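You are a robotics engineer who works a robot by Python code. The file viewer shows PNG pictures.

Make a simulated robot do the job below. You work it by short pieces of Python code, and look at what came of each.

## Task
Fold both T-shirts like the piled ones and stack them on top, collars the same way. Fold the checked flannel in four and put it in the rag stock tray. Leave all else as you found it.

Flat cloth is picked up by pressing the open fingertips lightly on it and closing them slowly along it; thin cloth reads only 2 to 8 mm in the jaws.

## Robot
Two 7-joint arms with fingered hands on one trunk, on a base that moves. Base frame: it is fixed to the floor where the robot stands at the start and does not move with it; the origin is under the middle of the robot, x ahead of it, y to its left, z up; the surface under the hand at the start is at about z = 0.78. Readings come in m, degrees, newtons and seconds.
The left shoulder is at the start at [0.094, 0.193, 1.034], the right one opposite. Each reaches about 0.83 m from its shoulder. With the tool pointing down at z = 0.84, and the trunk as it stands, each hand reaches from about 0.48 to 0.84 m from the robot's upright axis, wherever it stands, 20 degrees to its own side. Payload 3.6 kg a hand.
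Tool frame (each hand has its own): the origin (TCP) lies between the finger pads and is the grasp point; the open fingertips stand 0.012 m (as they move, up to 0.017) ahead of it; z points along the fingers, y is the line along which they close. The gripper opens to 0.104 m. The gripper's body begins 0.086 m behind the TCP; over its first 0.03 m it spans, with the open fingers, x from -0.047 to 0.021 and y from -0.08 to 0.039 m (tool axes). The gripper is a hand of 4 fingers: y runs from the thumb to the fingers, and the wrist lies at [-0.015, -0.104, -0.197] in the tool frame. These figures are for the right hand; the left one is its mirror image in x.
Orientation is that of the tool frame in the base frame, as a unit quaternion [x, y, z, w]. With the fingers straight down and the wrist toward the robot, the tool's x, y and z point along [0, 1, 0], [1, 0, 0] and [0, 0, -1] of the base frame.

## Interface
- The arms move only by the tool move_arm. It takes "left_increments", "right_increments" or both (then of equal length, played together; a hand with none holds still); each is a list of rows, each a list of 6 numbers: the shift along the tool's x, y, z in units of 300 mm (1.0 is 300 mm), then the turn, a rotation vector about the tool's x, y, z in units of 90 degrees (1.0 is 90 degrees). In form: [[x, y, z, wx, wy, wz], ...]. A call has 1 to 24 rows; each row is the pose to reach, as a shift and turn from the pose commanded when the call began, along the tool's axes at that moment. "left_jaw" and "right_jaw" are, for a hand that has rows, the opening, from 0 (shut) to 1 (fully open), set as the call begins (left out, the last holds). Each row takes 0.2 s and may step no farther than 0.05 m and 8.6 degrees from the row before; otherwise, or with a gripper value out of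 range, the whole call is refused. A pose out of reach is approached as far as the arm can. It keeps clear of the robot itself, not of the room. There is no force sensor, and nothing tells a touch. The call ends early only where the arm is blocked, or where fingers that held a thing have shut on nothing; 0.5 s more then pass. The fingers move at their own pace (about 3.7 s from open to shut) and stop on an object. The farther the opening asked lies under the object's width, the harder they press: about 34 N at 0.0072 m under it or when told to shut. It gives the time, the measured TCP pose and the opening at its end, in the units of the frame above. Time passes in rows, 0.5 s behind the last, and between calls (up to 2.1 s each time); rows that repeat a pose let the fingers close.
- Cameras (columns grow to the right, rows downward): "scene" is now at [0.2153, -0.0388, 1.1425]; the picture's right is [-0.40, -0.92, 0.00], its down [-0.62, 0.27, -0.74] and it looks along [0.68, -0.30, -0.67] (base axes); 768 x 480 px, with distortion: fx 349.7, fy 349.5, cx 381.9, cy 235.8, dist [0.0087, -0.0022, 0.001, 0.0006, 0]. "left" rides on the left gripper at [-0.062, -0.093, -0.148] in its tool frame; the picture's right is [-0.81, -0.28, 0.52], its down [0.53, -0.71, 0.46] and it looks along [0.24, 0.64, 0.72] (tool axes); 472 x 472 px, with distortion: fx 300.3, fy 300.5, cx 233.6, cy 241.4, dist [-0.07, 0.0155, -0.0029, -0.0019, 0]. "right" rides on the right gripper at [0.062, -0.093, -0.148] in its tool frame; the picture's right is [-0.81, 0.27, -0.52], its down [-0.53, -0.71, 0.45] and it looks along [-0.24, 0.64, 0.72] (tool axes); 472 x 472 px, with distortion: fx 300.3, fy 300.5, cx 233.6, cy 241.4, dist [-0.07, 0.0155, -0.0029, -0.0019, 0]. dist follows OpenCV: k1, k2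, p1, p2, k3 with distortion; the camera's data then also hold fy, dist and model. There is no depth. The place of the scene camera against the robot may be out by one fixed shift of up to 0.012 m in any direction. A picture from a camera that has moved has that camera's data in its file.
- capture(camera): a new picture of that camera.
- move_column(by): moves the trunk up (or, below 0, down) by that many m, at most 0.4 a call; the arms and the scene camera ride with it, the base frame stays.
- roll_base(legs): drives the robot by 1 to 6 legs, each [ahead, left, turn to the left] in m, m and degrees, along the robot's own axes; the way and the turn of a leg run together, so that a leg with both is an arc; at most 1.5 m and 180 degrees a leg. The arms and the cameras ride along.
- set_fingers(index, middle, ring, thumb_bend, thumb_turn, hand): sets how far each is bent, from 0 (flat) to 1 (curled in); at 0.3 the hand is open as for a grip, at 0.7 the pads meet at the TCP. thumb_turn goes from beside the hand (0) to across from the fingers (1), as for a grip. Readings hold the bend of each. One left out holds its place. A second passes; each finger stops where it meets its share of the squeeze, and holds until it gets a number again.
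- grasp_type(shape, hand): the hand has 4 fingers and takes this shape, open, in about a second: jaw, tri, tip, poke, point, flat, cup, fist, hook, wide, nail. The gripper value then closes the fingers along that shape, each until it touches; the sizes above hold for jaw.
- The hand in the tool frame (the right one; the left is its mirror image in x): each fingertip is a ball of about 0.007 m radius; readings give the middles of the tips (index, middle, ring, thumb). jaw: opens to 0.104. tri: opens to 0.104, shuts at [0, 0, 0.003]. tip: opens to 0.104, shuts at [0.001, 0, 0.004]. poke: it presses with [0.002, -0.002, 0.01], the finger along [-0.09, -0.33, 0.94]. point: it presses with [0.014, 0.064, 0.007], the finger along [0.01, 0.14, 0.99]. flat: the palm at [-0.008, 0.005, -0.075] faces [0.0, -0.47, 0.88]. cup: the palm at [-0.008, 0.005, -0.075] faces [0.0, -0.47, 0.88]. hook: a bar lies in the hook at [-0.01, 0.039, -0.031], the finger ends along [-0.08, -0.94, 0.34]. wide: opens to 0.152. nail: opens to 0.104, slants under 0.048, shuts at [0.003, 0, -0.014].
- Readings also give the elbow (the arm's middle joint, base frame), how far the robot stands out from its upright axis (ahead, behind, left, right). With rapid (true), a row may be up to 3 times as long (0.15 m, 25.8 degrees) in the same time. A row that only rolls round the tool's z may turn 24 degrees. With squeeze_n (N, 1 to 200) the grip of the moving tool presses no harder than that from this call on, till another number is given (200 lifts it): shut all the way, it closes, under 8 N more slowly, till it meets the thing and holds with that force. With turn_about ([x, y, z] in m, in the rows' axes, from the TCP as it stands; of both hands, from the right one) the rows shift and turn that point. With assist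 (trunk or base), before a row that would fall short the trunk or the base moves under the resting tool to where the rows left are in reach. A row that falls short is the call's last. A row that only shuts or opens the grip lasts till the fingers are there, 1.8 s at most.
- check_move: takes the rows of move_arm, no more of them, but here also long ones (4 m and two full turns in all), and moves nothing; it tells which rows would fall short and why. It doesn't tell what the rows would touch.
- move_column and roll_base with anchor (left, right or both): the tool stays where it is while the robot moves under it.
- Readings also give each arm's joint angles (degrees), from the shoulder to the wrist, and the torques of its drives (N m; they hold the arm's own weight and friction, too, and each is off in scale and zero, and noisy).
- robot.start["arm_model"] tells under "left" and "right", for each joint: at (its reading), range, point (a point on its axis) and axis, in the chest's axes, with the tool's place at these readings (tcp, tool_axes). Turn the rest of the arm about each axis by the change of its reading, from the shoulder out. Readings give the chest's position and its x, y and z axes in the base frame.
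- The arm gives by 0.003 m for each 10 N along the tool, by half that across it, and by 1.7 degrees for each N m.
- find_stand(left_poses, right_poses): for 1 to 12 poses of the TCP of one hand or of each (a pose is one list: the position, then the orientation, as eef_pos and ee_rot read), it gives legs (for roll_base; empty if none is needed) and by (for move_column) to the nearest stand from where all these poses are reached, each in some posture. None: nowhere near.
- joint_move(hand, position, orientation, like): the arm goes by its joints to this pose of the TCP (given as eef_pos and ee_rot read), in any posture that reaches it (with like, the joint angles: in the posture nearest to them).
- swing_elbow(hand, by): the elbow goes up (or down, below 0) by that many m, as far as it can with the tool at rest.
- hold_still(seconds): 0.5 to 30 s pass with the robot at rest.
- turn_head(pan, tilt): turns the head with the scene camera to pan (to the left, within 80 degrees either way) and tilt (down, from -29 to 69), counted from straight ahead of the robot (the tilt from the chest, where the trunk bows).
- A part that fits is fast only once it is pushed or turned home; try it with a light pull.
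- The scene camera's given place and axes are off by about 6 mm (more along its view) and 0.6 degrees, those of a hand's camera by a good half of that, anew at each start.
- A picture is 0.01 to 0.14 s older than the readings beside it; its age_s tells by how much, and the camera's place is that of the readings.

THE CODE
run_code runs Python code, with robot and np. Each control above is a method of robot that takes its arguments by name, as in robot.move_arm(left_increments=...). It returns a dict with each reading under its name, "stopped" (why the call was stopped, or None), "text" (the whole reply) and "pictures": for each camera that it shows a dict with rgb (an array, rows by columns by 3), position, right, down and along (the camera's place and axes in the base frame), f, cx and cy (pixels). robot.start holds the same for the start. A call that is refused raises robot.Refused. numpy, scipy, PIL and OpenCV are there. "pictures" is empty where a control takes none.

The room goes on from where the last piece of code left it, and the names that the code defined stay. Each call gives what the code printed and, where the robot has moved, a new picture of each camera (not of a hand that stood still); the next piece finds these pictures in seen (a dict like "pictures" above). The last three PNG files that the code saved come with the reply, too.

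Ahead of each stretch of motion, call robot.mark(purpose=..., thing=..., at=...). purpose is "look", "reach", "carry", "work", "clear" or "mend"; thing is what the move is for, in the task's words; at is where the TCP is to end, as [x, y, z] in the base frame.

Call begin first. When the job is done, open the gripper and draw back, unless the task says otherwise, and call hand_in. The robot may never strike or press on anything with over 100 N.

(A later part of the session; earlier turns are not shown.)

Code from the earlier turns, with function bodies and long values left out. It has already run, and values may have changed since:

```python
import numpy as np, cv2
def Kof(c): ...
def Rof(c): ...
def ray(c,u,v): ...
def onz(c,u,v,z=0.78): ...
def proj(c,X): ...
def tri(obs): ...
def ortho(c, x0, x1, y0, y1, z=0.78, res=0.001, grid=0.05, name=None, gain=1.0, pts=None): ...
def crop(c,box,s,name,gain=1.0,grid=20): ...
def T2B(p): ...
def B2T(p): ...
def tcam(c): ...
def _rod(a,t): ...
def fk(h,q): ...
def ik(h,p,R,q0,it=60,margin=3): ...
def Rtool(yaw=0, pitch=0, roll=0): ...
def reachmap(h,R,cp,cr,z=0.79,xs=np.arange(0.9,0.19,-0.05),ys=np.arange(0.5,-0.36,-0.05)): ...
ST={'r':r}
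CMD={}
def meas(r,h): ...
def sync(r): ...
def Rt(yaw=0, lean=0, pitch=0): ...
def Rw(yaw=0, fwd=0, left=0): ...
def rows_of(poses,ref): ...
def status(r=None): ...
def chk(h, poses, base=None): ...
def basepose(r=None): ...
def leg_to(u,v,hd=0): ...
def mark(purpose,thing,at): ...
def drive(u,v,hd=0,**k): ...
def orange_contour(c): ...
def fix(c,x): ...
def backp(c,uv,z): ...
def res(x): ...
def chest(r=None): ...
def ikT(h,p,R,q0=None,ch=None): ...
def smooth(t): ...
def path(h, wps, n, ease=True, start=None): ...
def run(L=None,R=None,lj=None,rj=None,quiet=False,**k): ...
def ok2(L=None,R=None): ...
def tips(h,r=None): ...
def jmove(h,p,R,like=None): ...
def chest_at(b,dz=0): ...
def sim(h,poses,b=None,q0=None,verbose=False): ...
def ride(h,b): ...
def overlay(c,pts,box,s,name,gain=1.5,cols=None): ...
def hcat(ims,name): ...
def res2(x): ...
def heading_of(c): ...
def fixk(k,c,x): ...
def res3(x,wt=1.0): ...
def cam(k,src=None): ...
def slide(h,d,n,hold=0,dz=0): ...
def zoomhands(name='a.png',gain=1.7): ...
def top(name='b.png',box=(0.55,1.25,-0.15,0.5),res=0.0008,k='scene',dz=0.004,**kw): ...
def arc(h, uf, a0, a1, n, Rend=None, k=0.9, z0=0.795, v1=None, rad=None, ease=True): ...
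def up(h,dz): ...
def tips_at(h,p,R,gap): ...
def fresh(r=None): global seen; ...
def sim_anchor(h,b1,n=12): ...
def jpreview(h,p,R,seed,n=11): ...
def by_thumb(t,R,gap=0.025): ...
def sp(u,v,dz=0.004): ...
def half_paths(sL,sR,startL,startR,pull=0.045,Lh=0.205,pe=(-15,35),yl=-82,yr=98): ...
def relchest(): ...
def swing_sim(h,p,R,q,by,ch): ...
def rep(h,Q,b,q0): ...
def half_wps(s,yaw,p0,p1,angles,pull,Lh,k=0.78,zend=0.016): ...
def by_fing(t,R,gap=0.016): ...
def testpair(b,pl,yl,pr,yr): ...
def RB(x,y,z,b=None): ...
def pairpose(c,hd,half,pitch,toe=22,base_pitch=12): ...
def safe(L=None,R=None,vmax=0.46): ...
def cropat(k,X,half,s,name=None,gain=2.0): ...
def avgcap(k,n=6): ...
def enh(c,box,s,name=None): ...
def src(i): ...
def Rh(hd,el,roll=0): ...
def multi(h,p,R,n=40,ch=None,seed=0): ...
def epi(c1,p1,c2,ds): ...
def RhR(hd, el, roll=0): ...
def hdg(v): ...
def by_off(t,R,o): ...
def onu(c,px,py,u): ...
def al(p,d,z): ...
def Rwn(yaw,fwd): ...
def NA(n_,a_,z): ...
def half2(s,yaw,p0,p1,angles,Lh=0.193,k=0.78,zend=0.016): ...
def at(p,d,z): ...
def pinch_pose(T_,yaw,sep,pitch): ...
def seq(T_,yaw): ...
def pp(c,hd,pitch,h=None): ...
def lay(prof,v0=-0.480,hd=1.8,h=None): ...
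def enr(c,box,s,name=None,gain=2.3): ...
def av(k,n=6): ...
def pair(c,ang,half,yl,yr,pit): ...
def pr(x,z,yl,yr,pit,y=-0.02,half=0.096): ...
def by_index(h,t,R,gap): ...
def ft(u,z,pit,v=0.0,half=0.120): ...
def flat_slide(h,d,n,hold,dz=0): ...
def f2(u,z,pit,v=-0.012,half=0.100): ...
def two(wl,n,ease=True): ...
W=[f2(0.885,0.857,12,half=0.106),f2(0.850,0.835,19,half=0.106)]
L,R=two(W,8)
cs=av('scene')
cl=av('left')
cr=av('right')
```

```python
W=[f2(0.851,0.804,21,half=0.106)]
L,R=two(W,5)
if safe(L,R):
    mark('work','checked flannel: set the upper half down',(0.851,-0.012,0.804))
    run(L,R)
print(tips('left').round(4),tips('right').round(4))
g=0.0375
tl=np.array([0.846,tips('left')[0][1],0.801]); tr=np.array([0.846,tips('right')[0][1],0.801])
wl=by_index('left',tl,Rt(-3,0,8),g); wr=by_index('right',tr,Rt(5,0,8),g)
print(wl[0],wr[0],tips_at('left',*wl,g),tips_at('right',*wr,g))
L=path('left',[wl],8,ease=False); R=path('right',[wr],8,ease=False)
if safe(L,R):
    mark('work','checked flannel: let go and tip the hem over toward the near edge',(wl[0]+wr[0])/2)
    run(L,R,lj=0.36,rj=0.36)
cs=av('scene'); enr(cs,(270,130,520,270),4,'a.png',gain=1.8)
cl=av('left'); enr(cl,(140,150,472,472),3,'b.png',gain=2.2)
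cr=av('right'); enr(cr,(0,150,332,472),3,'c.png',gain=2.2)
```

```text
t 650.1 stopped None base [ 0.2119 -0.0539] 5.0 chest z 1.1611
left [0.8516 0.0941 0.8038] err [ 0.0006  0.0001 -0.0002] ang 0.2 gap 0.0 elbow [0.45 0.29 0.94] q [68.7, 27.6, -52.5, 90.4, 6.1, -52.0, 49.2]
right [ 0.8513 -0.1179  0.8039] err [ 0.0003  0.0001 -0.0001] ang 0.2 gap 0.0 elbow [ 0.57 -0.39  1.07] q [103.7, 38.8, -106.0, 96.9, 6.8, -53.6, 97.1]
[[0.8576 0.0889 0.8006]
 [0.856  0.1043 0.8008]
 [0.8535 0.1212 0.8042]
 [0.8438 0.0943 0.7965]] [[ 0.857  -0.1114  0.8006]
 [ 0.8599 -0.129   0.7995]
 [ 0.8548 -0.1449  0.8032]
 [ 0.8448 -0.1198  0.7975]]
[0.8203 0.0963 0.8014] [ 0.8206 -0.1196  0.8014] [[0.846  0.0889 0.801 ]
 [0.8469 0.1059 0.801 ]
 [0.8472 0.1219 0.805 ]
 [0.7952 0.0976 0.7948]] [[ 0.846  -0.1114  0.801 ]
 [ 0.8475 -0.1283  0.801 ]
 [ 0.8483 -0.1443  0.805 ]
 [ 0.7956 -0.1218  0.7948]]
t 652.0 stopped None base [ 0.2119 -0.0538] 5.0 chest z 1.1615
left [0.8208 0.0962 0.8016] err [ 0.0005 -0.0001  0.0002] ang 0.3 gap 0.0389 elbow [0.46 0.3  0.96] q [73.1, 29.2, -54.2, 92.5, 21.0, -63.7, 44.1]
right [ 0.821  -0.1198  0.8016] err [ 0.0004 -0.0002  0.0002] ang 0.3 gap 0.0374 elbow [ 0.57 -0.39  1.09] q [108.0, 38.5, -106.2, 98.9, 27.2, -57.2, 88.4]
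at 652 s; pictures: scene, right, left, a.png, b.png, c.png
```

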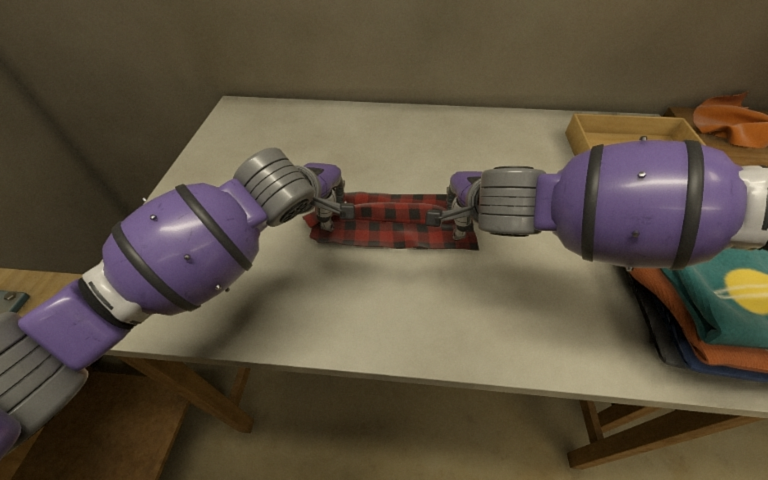

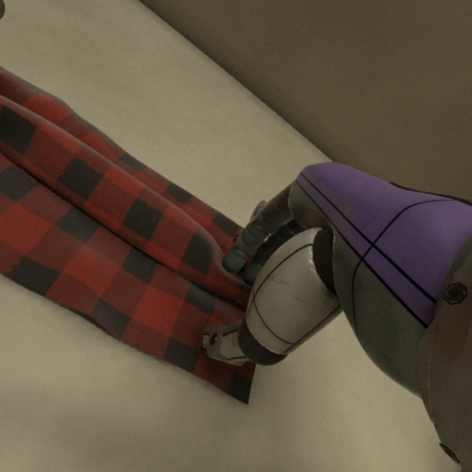

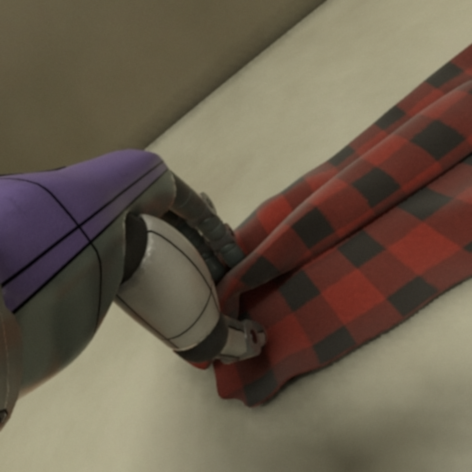

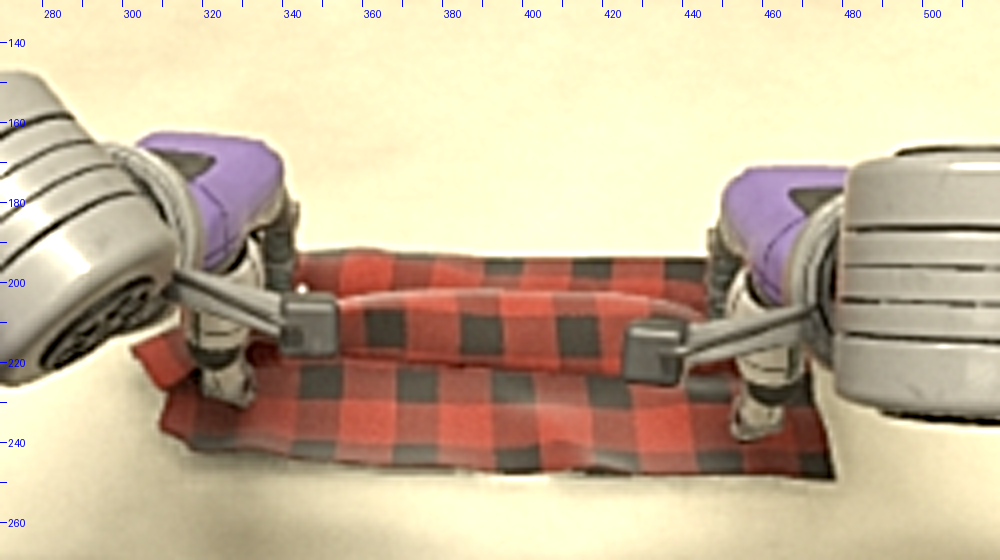

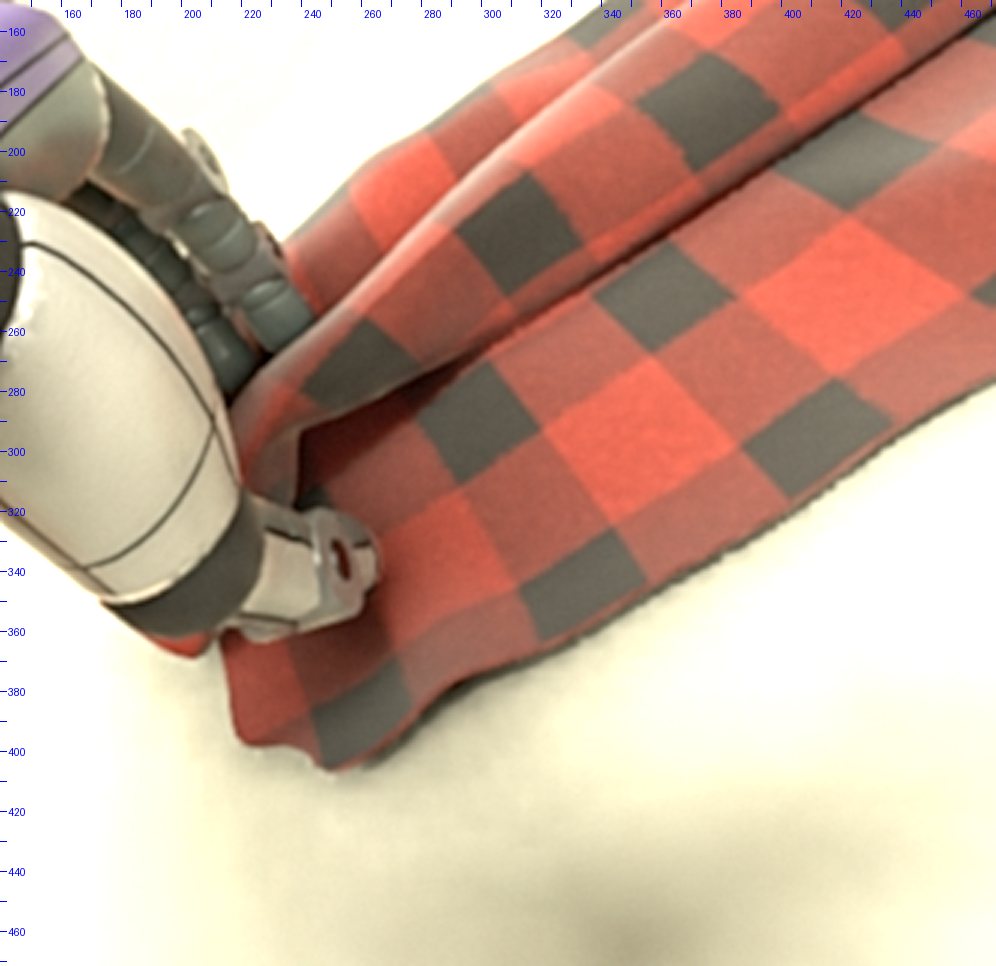

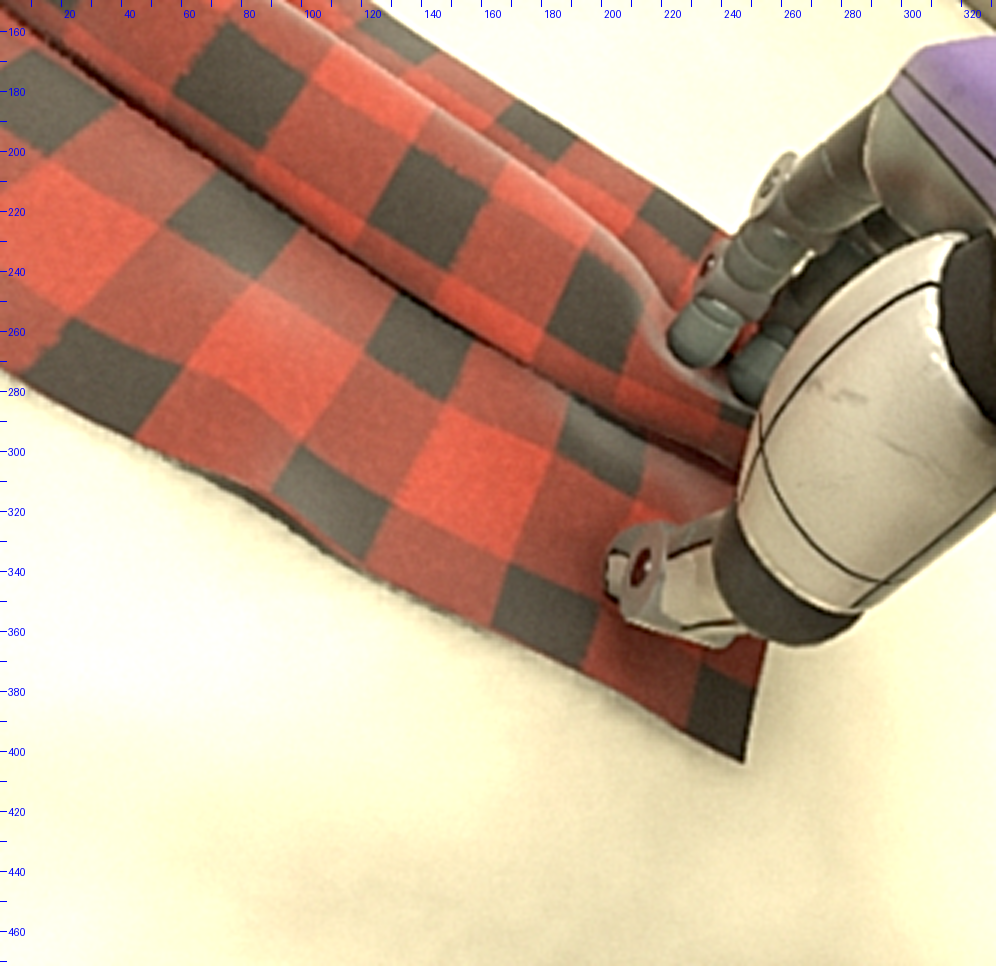

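```python
g=0.058
tl=np.array([0.810,0.089,0.799]); tr=np.array([0.810,-0.111,0.799])
wl=by_index('left',tl,Rt(-3,0,-4),g); wr=by_index('right',tr,Rt(4,0,-4),g)
print(wl[0],wr[0],tips_at('left',*wl,g),tips_at('right',*wr,g))
L=path('left',[wl],8,ease=False); R=path('right',[wr],8,ease=False)
if safe(L,R):
    mark('work','checked flannel: stroke the rolled hem open',(wl[0]+wr[0])/2)
    run(L,R,lj=0.56,rj=0.56)
cs=av('scene'); enr(cs,(270,130,520,270),4,'a.png',gain=1.8)
cl=av('left'); enr(cl,(140,100,472,422),3,'b.png',gain=2.0)
cr=av('right'); enr(cr,(0,100,332,422),3,'c.png',gain=2.0)
```

```text
[0.7747 0.0969 0.8055] [ 0.7749 -0.1195  0.8055] [[0.81   0.089  0.799 ]
 [0.8109 0.106  0.799 ]
 [0.812  0.1219 0.803 ]
 [0.7387 0.0987 0.805 ]] [[ 0.81   -0.111   0.799 ]
 [ 0.8112 -0.128   0.799 ]
 [ 0.8126 -0.1439  0.803 ]
 [ 0.7388 -0.122   0.805 ]]
t 654.0 stopped None base [ 0.2119 -0.0538] 5.0 chest z 1.1615
left [0.7752 0.0973 0.8051] err [ 0.0005  0.0005 -0.0004] ang 0.3 gap 0.0563 elbow [0.47 0.3  0.97] q [74.8, 30.3, -53.5, 96.5, 31.5, -76.8, 41.7]
right [ 0.7756 -0.1201  0.8055] err [ 0.0007 -0.0006 -0.    ] ang 0.3 gap 0.056 elbow [ 0.57 -0.39  1.11] q [111.8, 39.1, -106.6, 102.8, 43.9, -61.6, 82.3]
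at 654 s; pictures: scene, right, left, a.png, b.png, c.png
```

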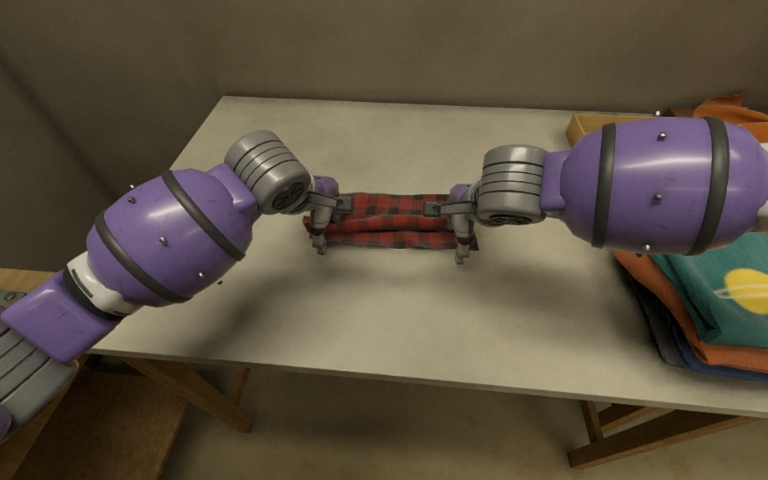

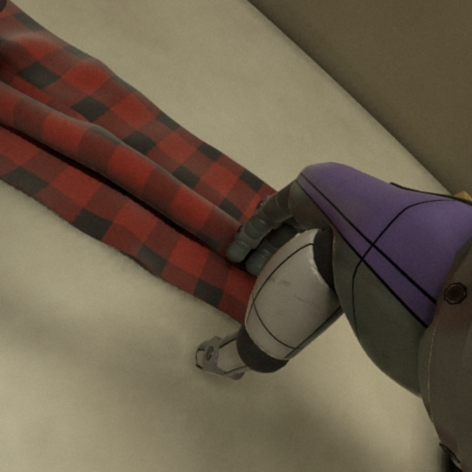

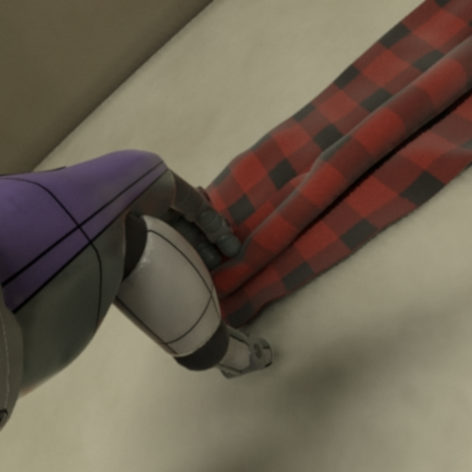

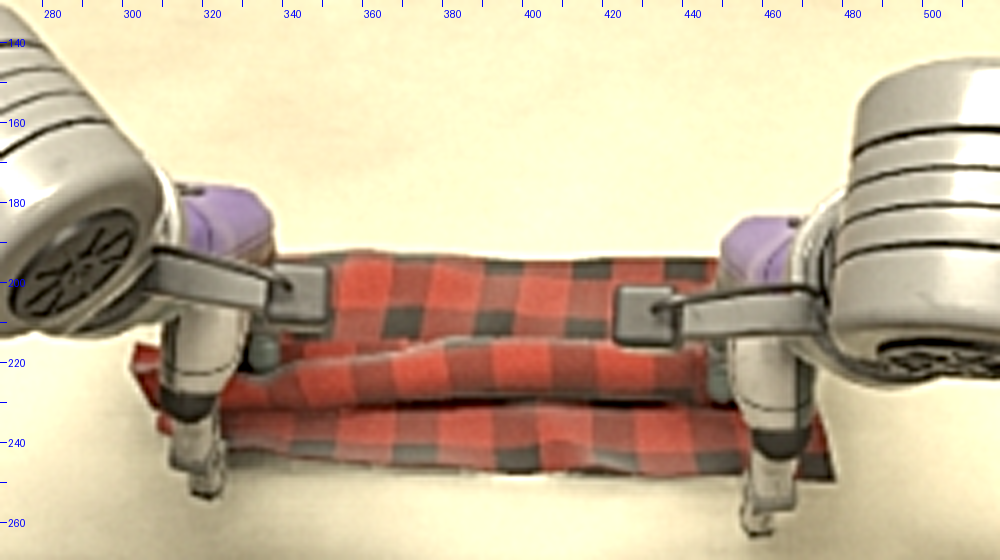

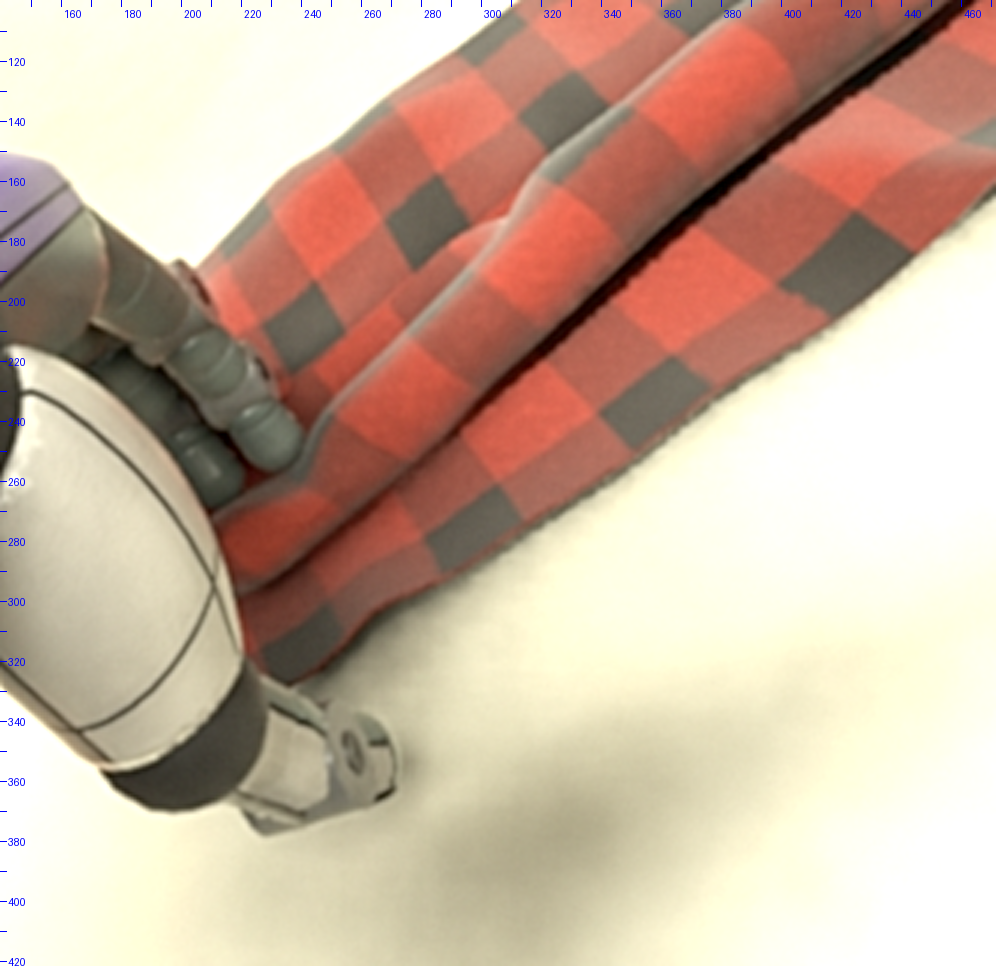

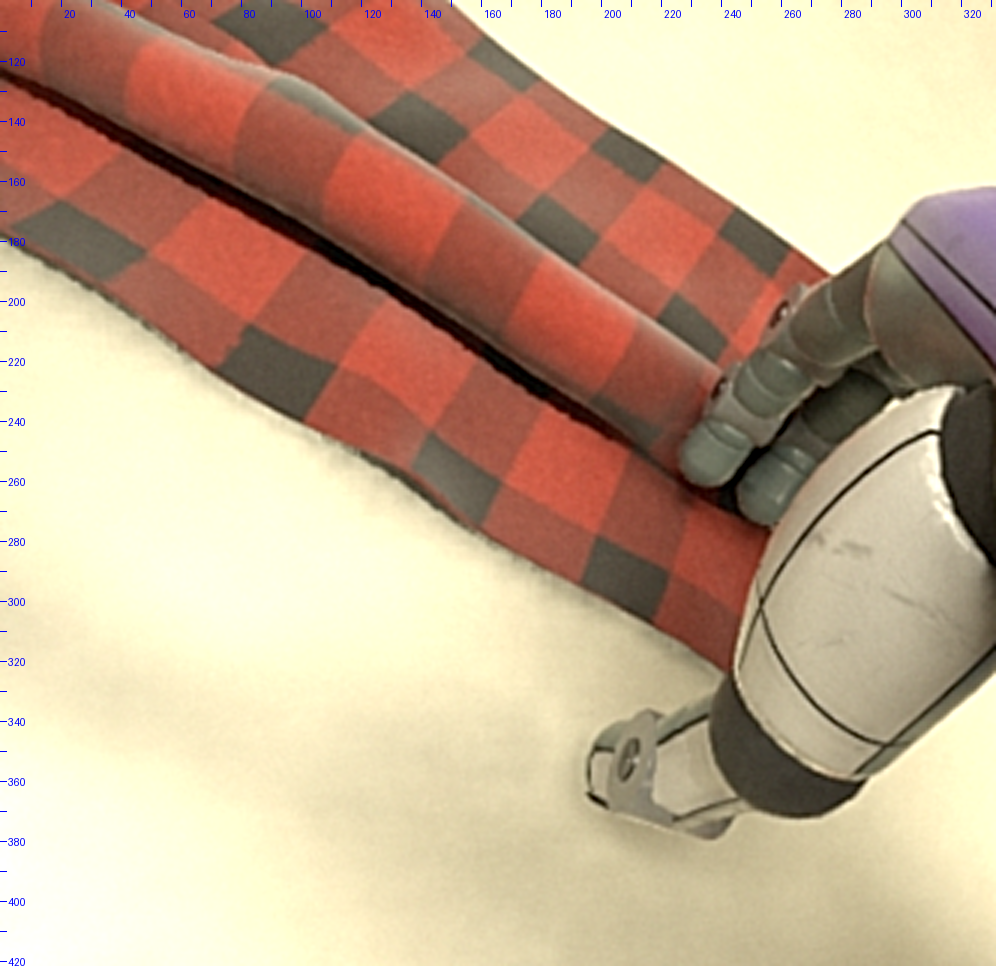

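```python
for p,z in [((200,193),0.802),((185,222),0.788),((100,128),0.805),((95,180),0.788),((225,213),0.80)]: print('R',p,onz(cr,*p,z).round(3))
for p,z in [((300,175),0.795),((280,185),0.79),((260,222),0.802),((270,255),0.788),((350,135),0.805),((350,190),0.788)]: print('L',p,onz(cl,*p,z).round(3))
print(tri([(cs,377,215),(cl,325,155)]))
hcat([ortho(cl,0.74,0.93,-0.17,0.17,z=0.79,res=0.0005,gain=2.0),ortho(cr,0.74,0.93,-0.17,0.17,z=0.79,res=0.0005,gain=2.0)]).save('a.png') if True else None
enr(cl,(220,120,380,280),6,'b.png',gain=2.0)
```

```text
R (200, 193) [ 0.833 -0.067  0.802]
R (185, 222) [ 0.815 -0.071  0.788]
R (100, 128) [0.823 0.008 0.805]
R (95, 180) [ 0.799 -0.008  0.788]
R (225, 213) [ 0.834 -0.09   0.8  ]
L (300, 175) [0.83  0.025 0.795]
L (280, 185) [0.838 0.039 0.79 ]
L (260, 222) [0.811 0.064 0.802]
L (270, 255) [0.795 0.071 0.788]
L (350, 135) [ 0.823 -0.013  0.805]
L (350, 190) [0.801 0.006 0.788]
(array([0.7933, 0.0143, 0.8365]), [0.0006, 0.0006])
Traceback (most recent call last):
  File "code282", line 4, in <module>
    hcat([ortho(cl,0.74,0.93,-0.17,0.17,z=0.79,res=0.0005,gain=2.0),ortho(cr,0.74,0.93,-0.17,0.17,z=0.79,res=0.0005,gain=2.0)]).save('a.png') if True else None
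    ~~~~^^^^^^^^^^^^^^^^^^^^^^^^^^^^^^^^^^^^^^^^^^^^^^^^^^^^^^^^^^^^^^^^^^^^^^^^^^^^^^^^^^^^^^^^^^^^^^^^^^^^^^^^^^^^^^^^^^^^^^^
TypeError: hcat() missing 1 required positional argument: 'name'
at 654 s; pictures: none, as the robot has not moved
```

```python
g=0.056
wl=by_index('left',[0.772,0.089,0.7965],Rt(-3,0,-4),g)
L=path('left',[wl],9,ease=False)
p,Rr=CMD['right']
R=path('right',[(p+np.array([0.004,0.002,0.022]),Rr),(np.array([0.835,-0.095,0.835]),Rt(3,0,0))],9)
if safe(L,R):
    mark('work','checked flannel: stroke the rolled hem open',wl[0])
    run(L,R,rj=0.3)
cs=av('scene'); enr(cs,(270,130,520,270),4,'a.png',gain=1.8)
cl=av('left'); enr(cl,(140,50,472,382),3,'b.png',gain=2.0)
cr=av('right'); enr(cr,(0,140,332,472),3,'c.png',gain=2.0)
```

```text
t 656.2 stopped None base [ 0.2119 -0.0538] 5.0 chest z 1.1615
left [0.7383 0.0971 0.8032] err [0.0005 0.0003 0.0003] ang 0.2 gap 0.0563 elbow [0.44 0.32 0.96] q [70.7, 33.9, -53.3, 105.7, 29.7, -79.6, 45.5]
right [ 0.8359 -0.0948  0.8348] err [ 0.0009  0.0002 -0.0002] ang 0.4 gap 0.0304 elbow [ 0.59 -0.35  1.12] q [113.9, 31.9, -104.0, 90.5, 47.5, -60.0, 77.8]
at 656 s; pictures: scene, right, left, a.png, b.png, c.png
```

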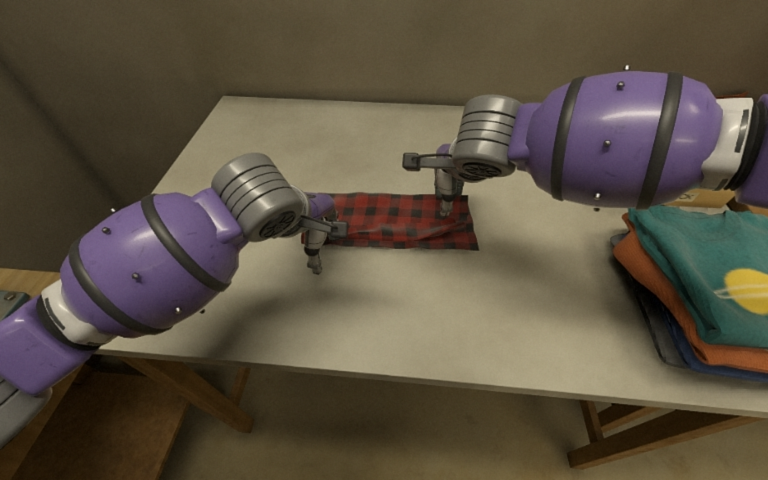

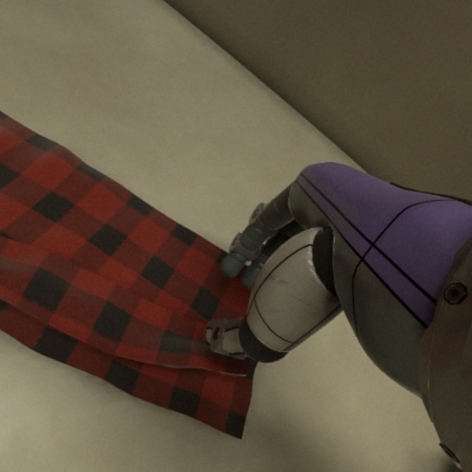

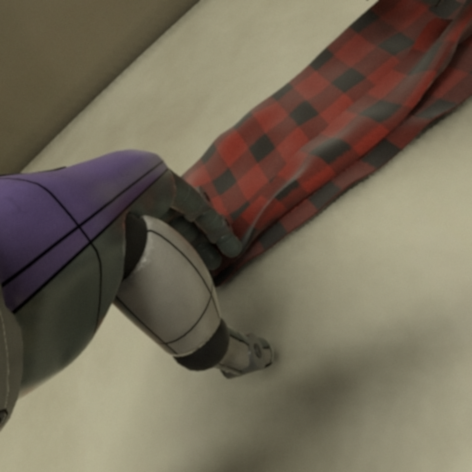

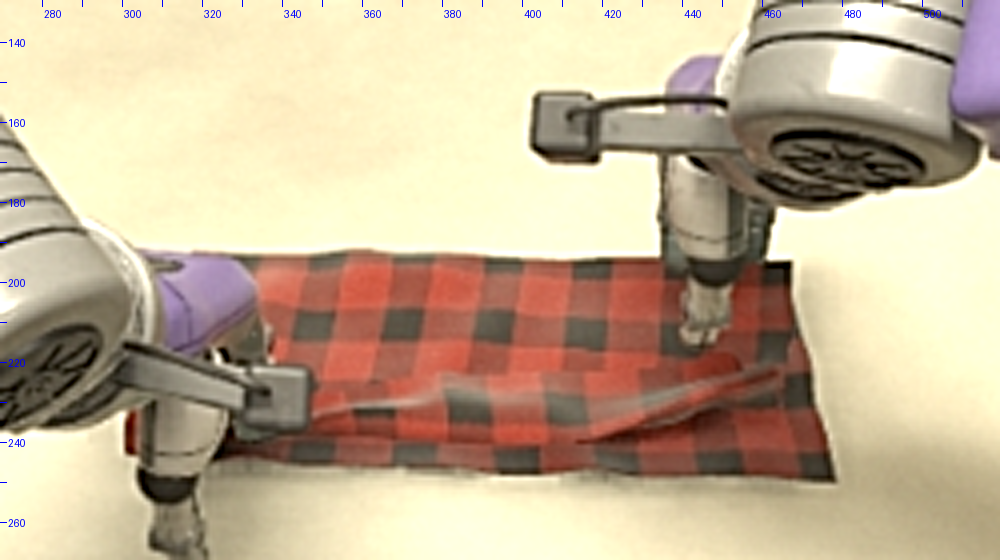

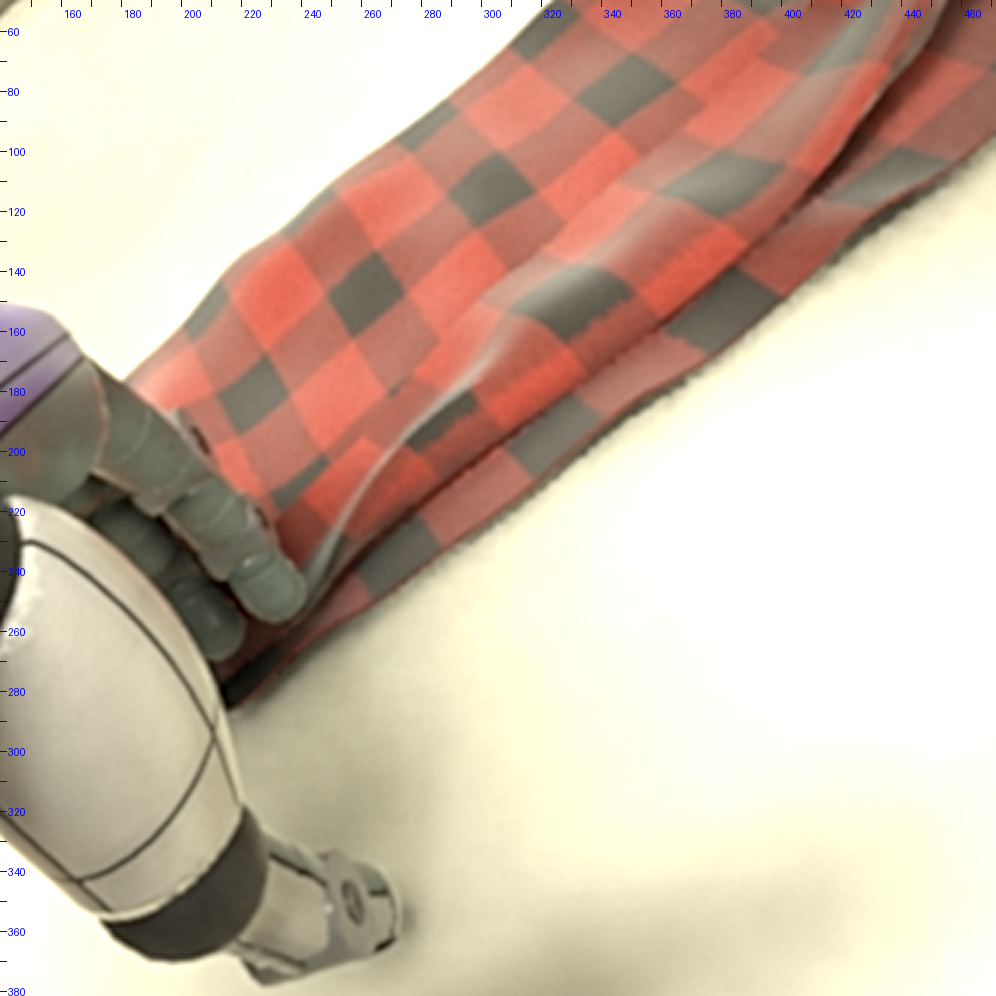

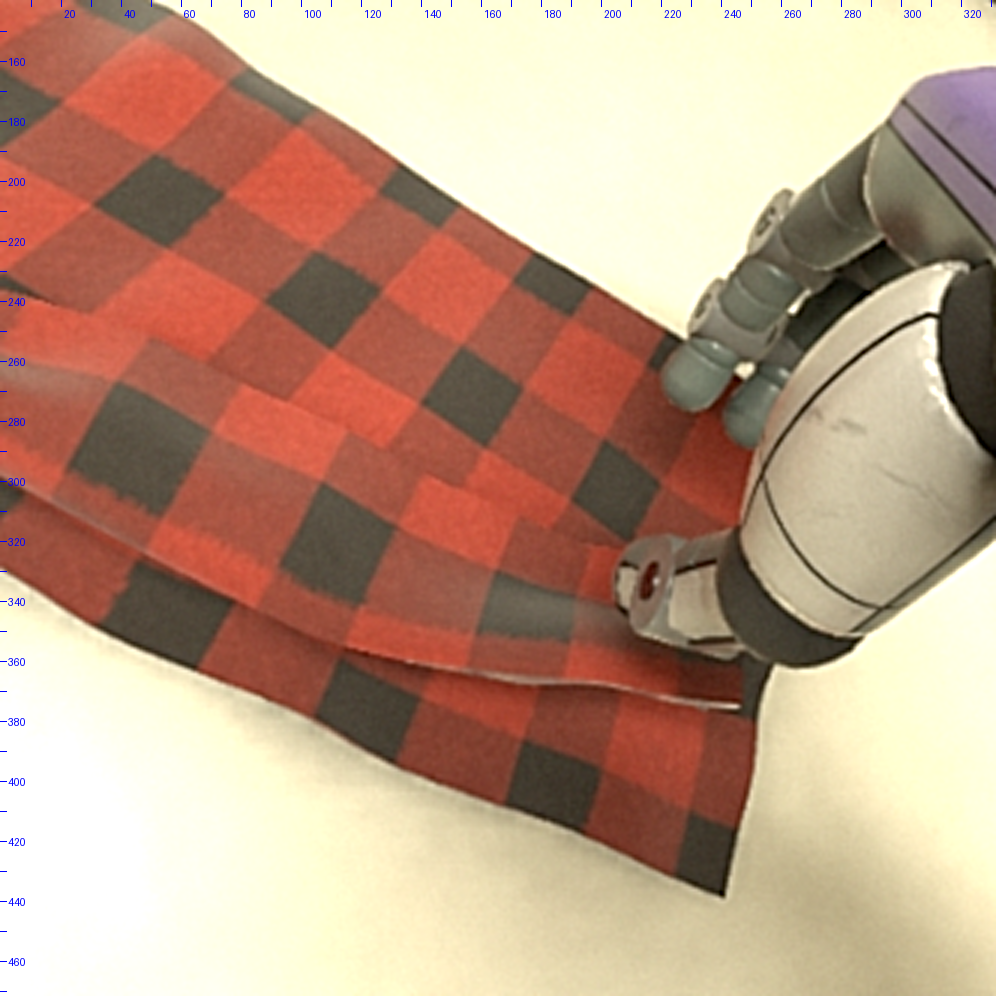

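```python
p,Rl=CMD['left']
L=path('left',[(p+np.array([0.002,0,0.022]),Rl),(np.array([0.80,0.094,0.838]),Rt(-3,0,0)),(np.array([0.828,0.090,0.838]),Rt(-3,0,0))],10)
if safe(L,None):
    mark('reach','checked flannel: the folded-over hem strip',(0.828,0.09,0.838))
    run(L,None,lj=0.3)
cs=av('scene'); cl=av('left'); cr=av('right')
a=ortho(cs,0.73,0.94,-0.18,0.18,z=0.787,res=0.00035,gain=2.0,name='a.png')
b=ortho(cl,0.73,0.94,-0.18,0.18,z=0.787,res=0.00035,gain=2.0,name='b.png')
c=ortho(cr,0.73,0.94,-0.18,0.18,z=0.787,res=0.00035,gain=2.2,name='c.png')
```

```text
t 658.7 stopped None base [ 0.2119 -0.0538] 5.0 chest z 1.1612
left [0.8281 0.0898 0.8376] err [ 0.0001 -0.0002 -0.0004] ang 0.2 gap 0.031 elbow [0.5  0.28 0.98] q [80.9, 25.2, -52.8, 87.5, 31.3, -74.3, 38.3]
right [ 0.8357 -0.0947  0.8348] err [ 0.0007  0.0003 -0.0002] ang 0.2 gap 0.0304 elbow [ 0.59 -0.35  1.12] q [114.0, 32.0, -104.0, 90.6, 47.4, -60.0, 77.9]
at 659 s; pictures: scene, left, a.png, b.png, c.png
```

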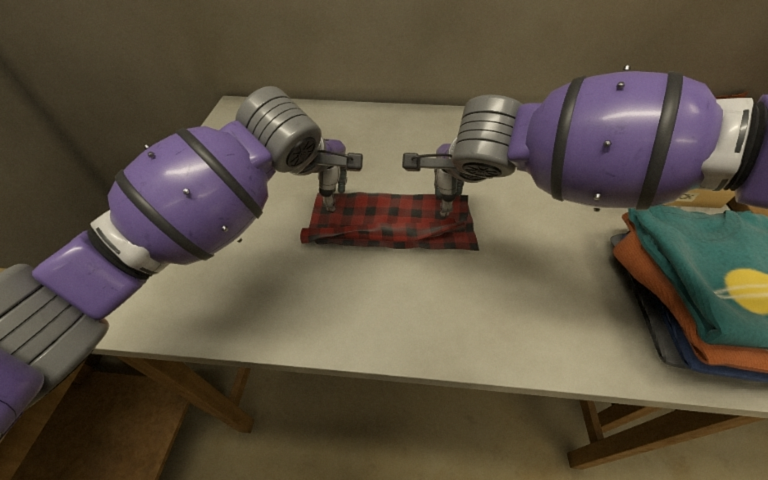

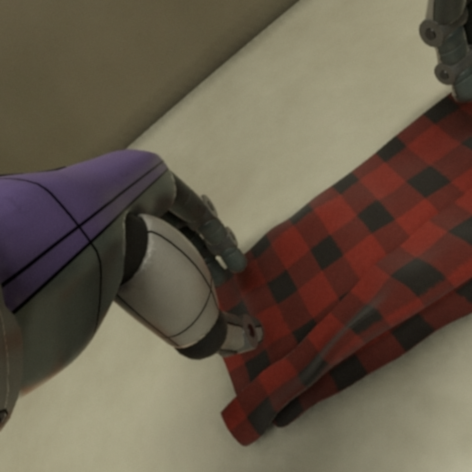

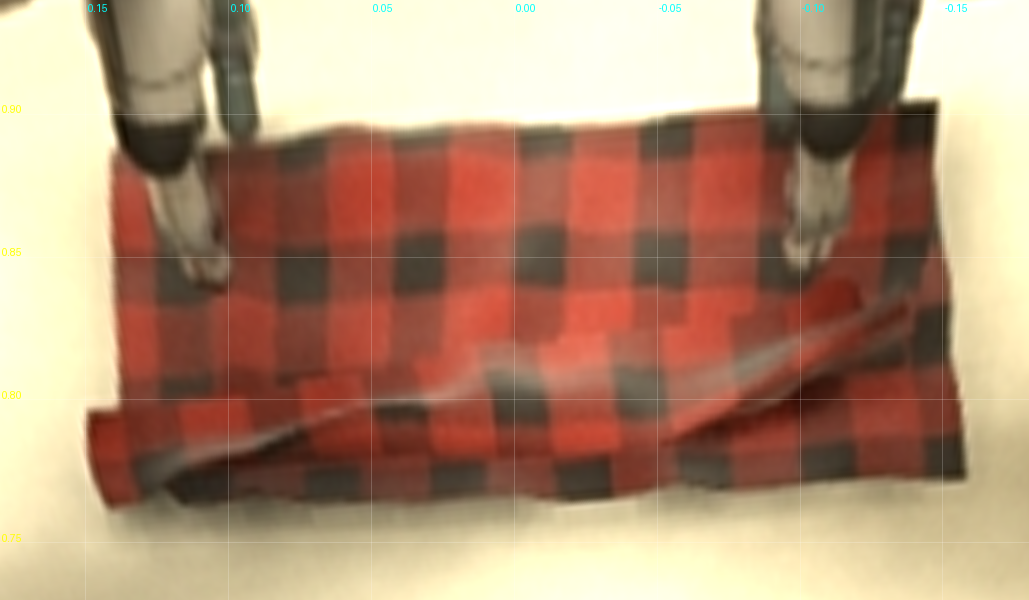

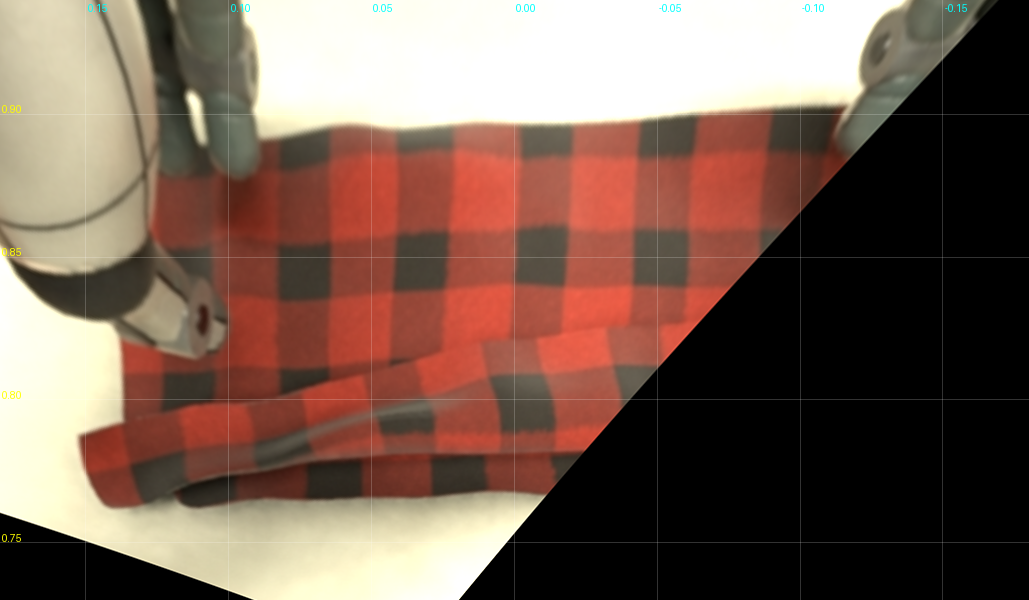

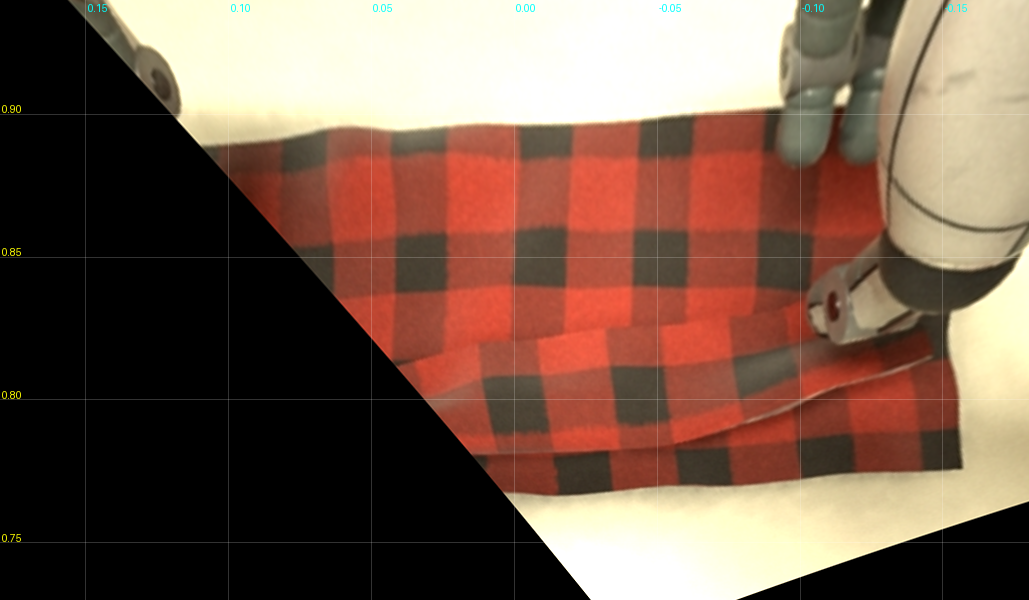

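```python
for h in ('left','right'):
    p,Rm=meas(ST['r'],h); print(h,((tips(h)-p)@Rm).round(4))
print([k for k in ST['r'].keys()])
import re
N=0
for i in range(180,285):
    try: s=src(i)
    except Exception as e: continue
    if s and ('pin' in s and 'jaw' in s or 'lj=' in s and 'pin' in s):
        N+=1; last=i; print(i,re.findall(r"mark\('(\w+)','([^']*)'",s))
```

```text
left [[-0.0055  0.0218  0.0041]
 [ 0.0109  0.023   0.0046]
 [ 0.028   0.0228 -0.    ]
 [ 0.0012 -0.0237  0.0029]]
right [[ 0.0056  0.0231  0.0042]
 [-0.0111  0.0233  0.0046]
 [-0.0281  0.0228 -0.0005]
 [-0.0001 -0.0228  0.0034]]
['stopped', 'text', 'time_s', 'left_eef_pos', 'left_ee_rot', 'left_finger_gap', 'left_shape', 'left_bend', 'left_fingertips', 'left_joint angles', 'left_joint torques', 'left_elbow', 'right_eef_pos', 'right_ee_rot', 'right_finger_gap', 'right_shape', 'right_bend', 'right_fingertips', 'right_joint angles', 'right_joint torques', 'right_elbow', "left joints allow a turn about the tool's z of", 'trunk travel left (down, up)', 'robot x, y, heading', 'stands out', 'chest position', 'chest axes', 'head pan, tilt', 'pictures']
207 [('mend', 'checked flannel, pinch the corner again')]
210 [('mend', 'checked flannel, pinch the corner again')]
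at 659 s; pictures: none, as the robot has not moved
```

```python
Rl=Rt(-2,0,2.7); Rr=Rt(2,0,2.7); g=0.070
TL=np.array([0.768,0.066,0.7868]); TR=np.array([0.781,-0.100,0.7868])
pl=by_thumb(TL,Rl,g)[0]; pr=by_thumb(TR,Rr,g)[0]
print(pl,pr,tips_at('left',pl,Rl,g).round(4),tips_at('right',pr,Rr,g).round(4))
up=np.array([0,0,1.])
L=path('left',[(pl+0.022*up,Rl),(pl+0.010*up,Rl),(pl,Rl)],11); R=path('right',[(pr+0.022*up,Rr),(pr+0.010*up,Rr),(pr,Rr)],11)
if safe(L,R):
    mark('reach','checked flannel: thumbs on the lower hem, fingers on the top layer',(pl+pr)/2)
    run(L,R,lj=g/0.104,rj=g/0.104)
print(tips('left').round(4),tips('right').round(4))
cl=av('left'); enr(cl,(140,140,472,472),3,'b.png',gain=2.0)
cr=av('right'); enr(cr,(0,140,332,472),3,'c.png',gain=2.0)
```

```text
[0.8098 0.0645 0.7918] [ 0.8228 -0.0985  0.7918] [[0.8517 0.0571 0.7898]
 [0.8523 0.0741 0.7898]
 [0.8527 0.0901 0.7938]
 [0.768  0.066  0.7868]] [[ 0.8647 -0.0911  0.7898]
 [ 0.8653 -0.1081  0.7898]
 [ 0.8657 -0.1241  0.7938]
 [ 0.781  -0.1     0.7868]]
t 661.2 stopped None base [ 0.212  -0.0539] 5.0 chest z 1.1616
left [0.8099 0.0643 0.7936] err [ 0.0002 -0.0003  0.0018] ang 0.3 gap 0.0681 elbow [0.48 0.27 0.96] q [75.2, 24.1, -56.3, 89.9, 22.4, -70.4, 45.5]
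right [ 0.8232 -0.0985  0.7938] err [0.0005 0.     0.002 ] ang 0.2 gap 0.0684 elbow [ 0.59 -0.36  1.09] q [109.2, 32.3, -106.4, 92.5, 36.7, -58.9, 86.4]
[[0.8516 0.057  0.7922]
 [0.8515 0.0732 0.7914]
 [0.8531 0.0911 0.7944]
 [0.7667 0.0656 0.7887]] [[ 0.8655 -0.0912  0.7913]
 [ 0.8661 -0.1082  0.792 ]
 [ 0.8667 -0.1248  0.7961]
 [ 0.7799 -0.101   0.7889]]
at 661 s; pictures: scene, right, left, b.png, c.png
```

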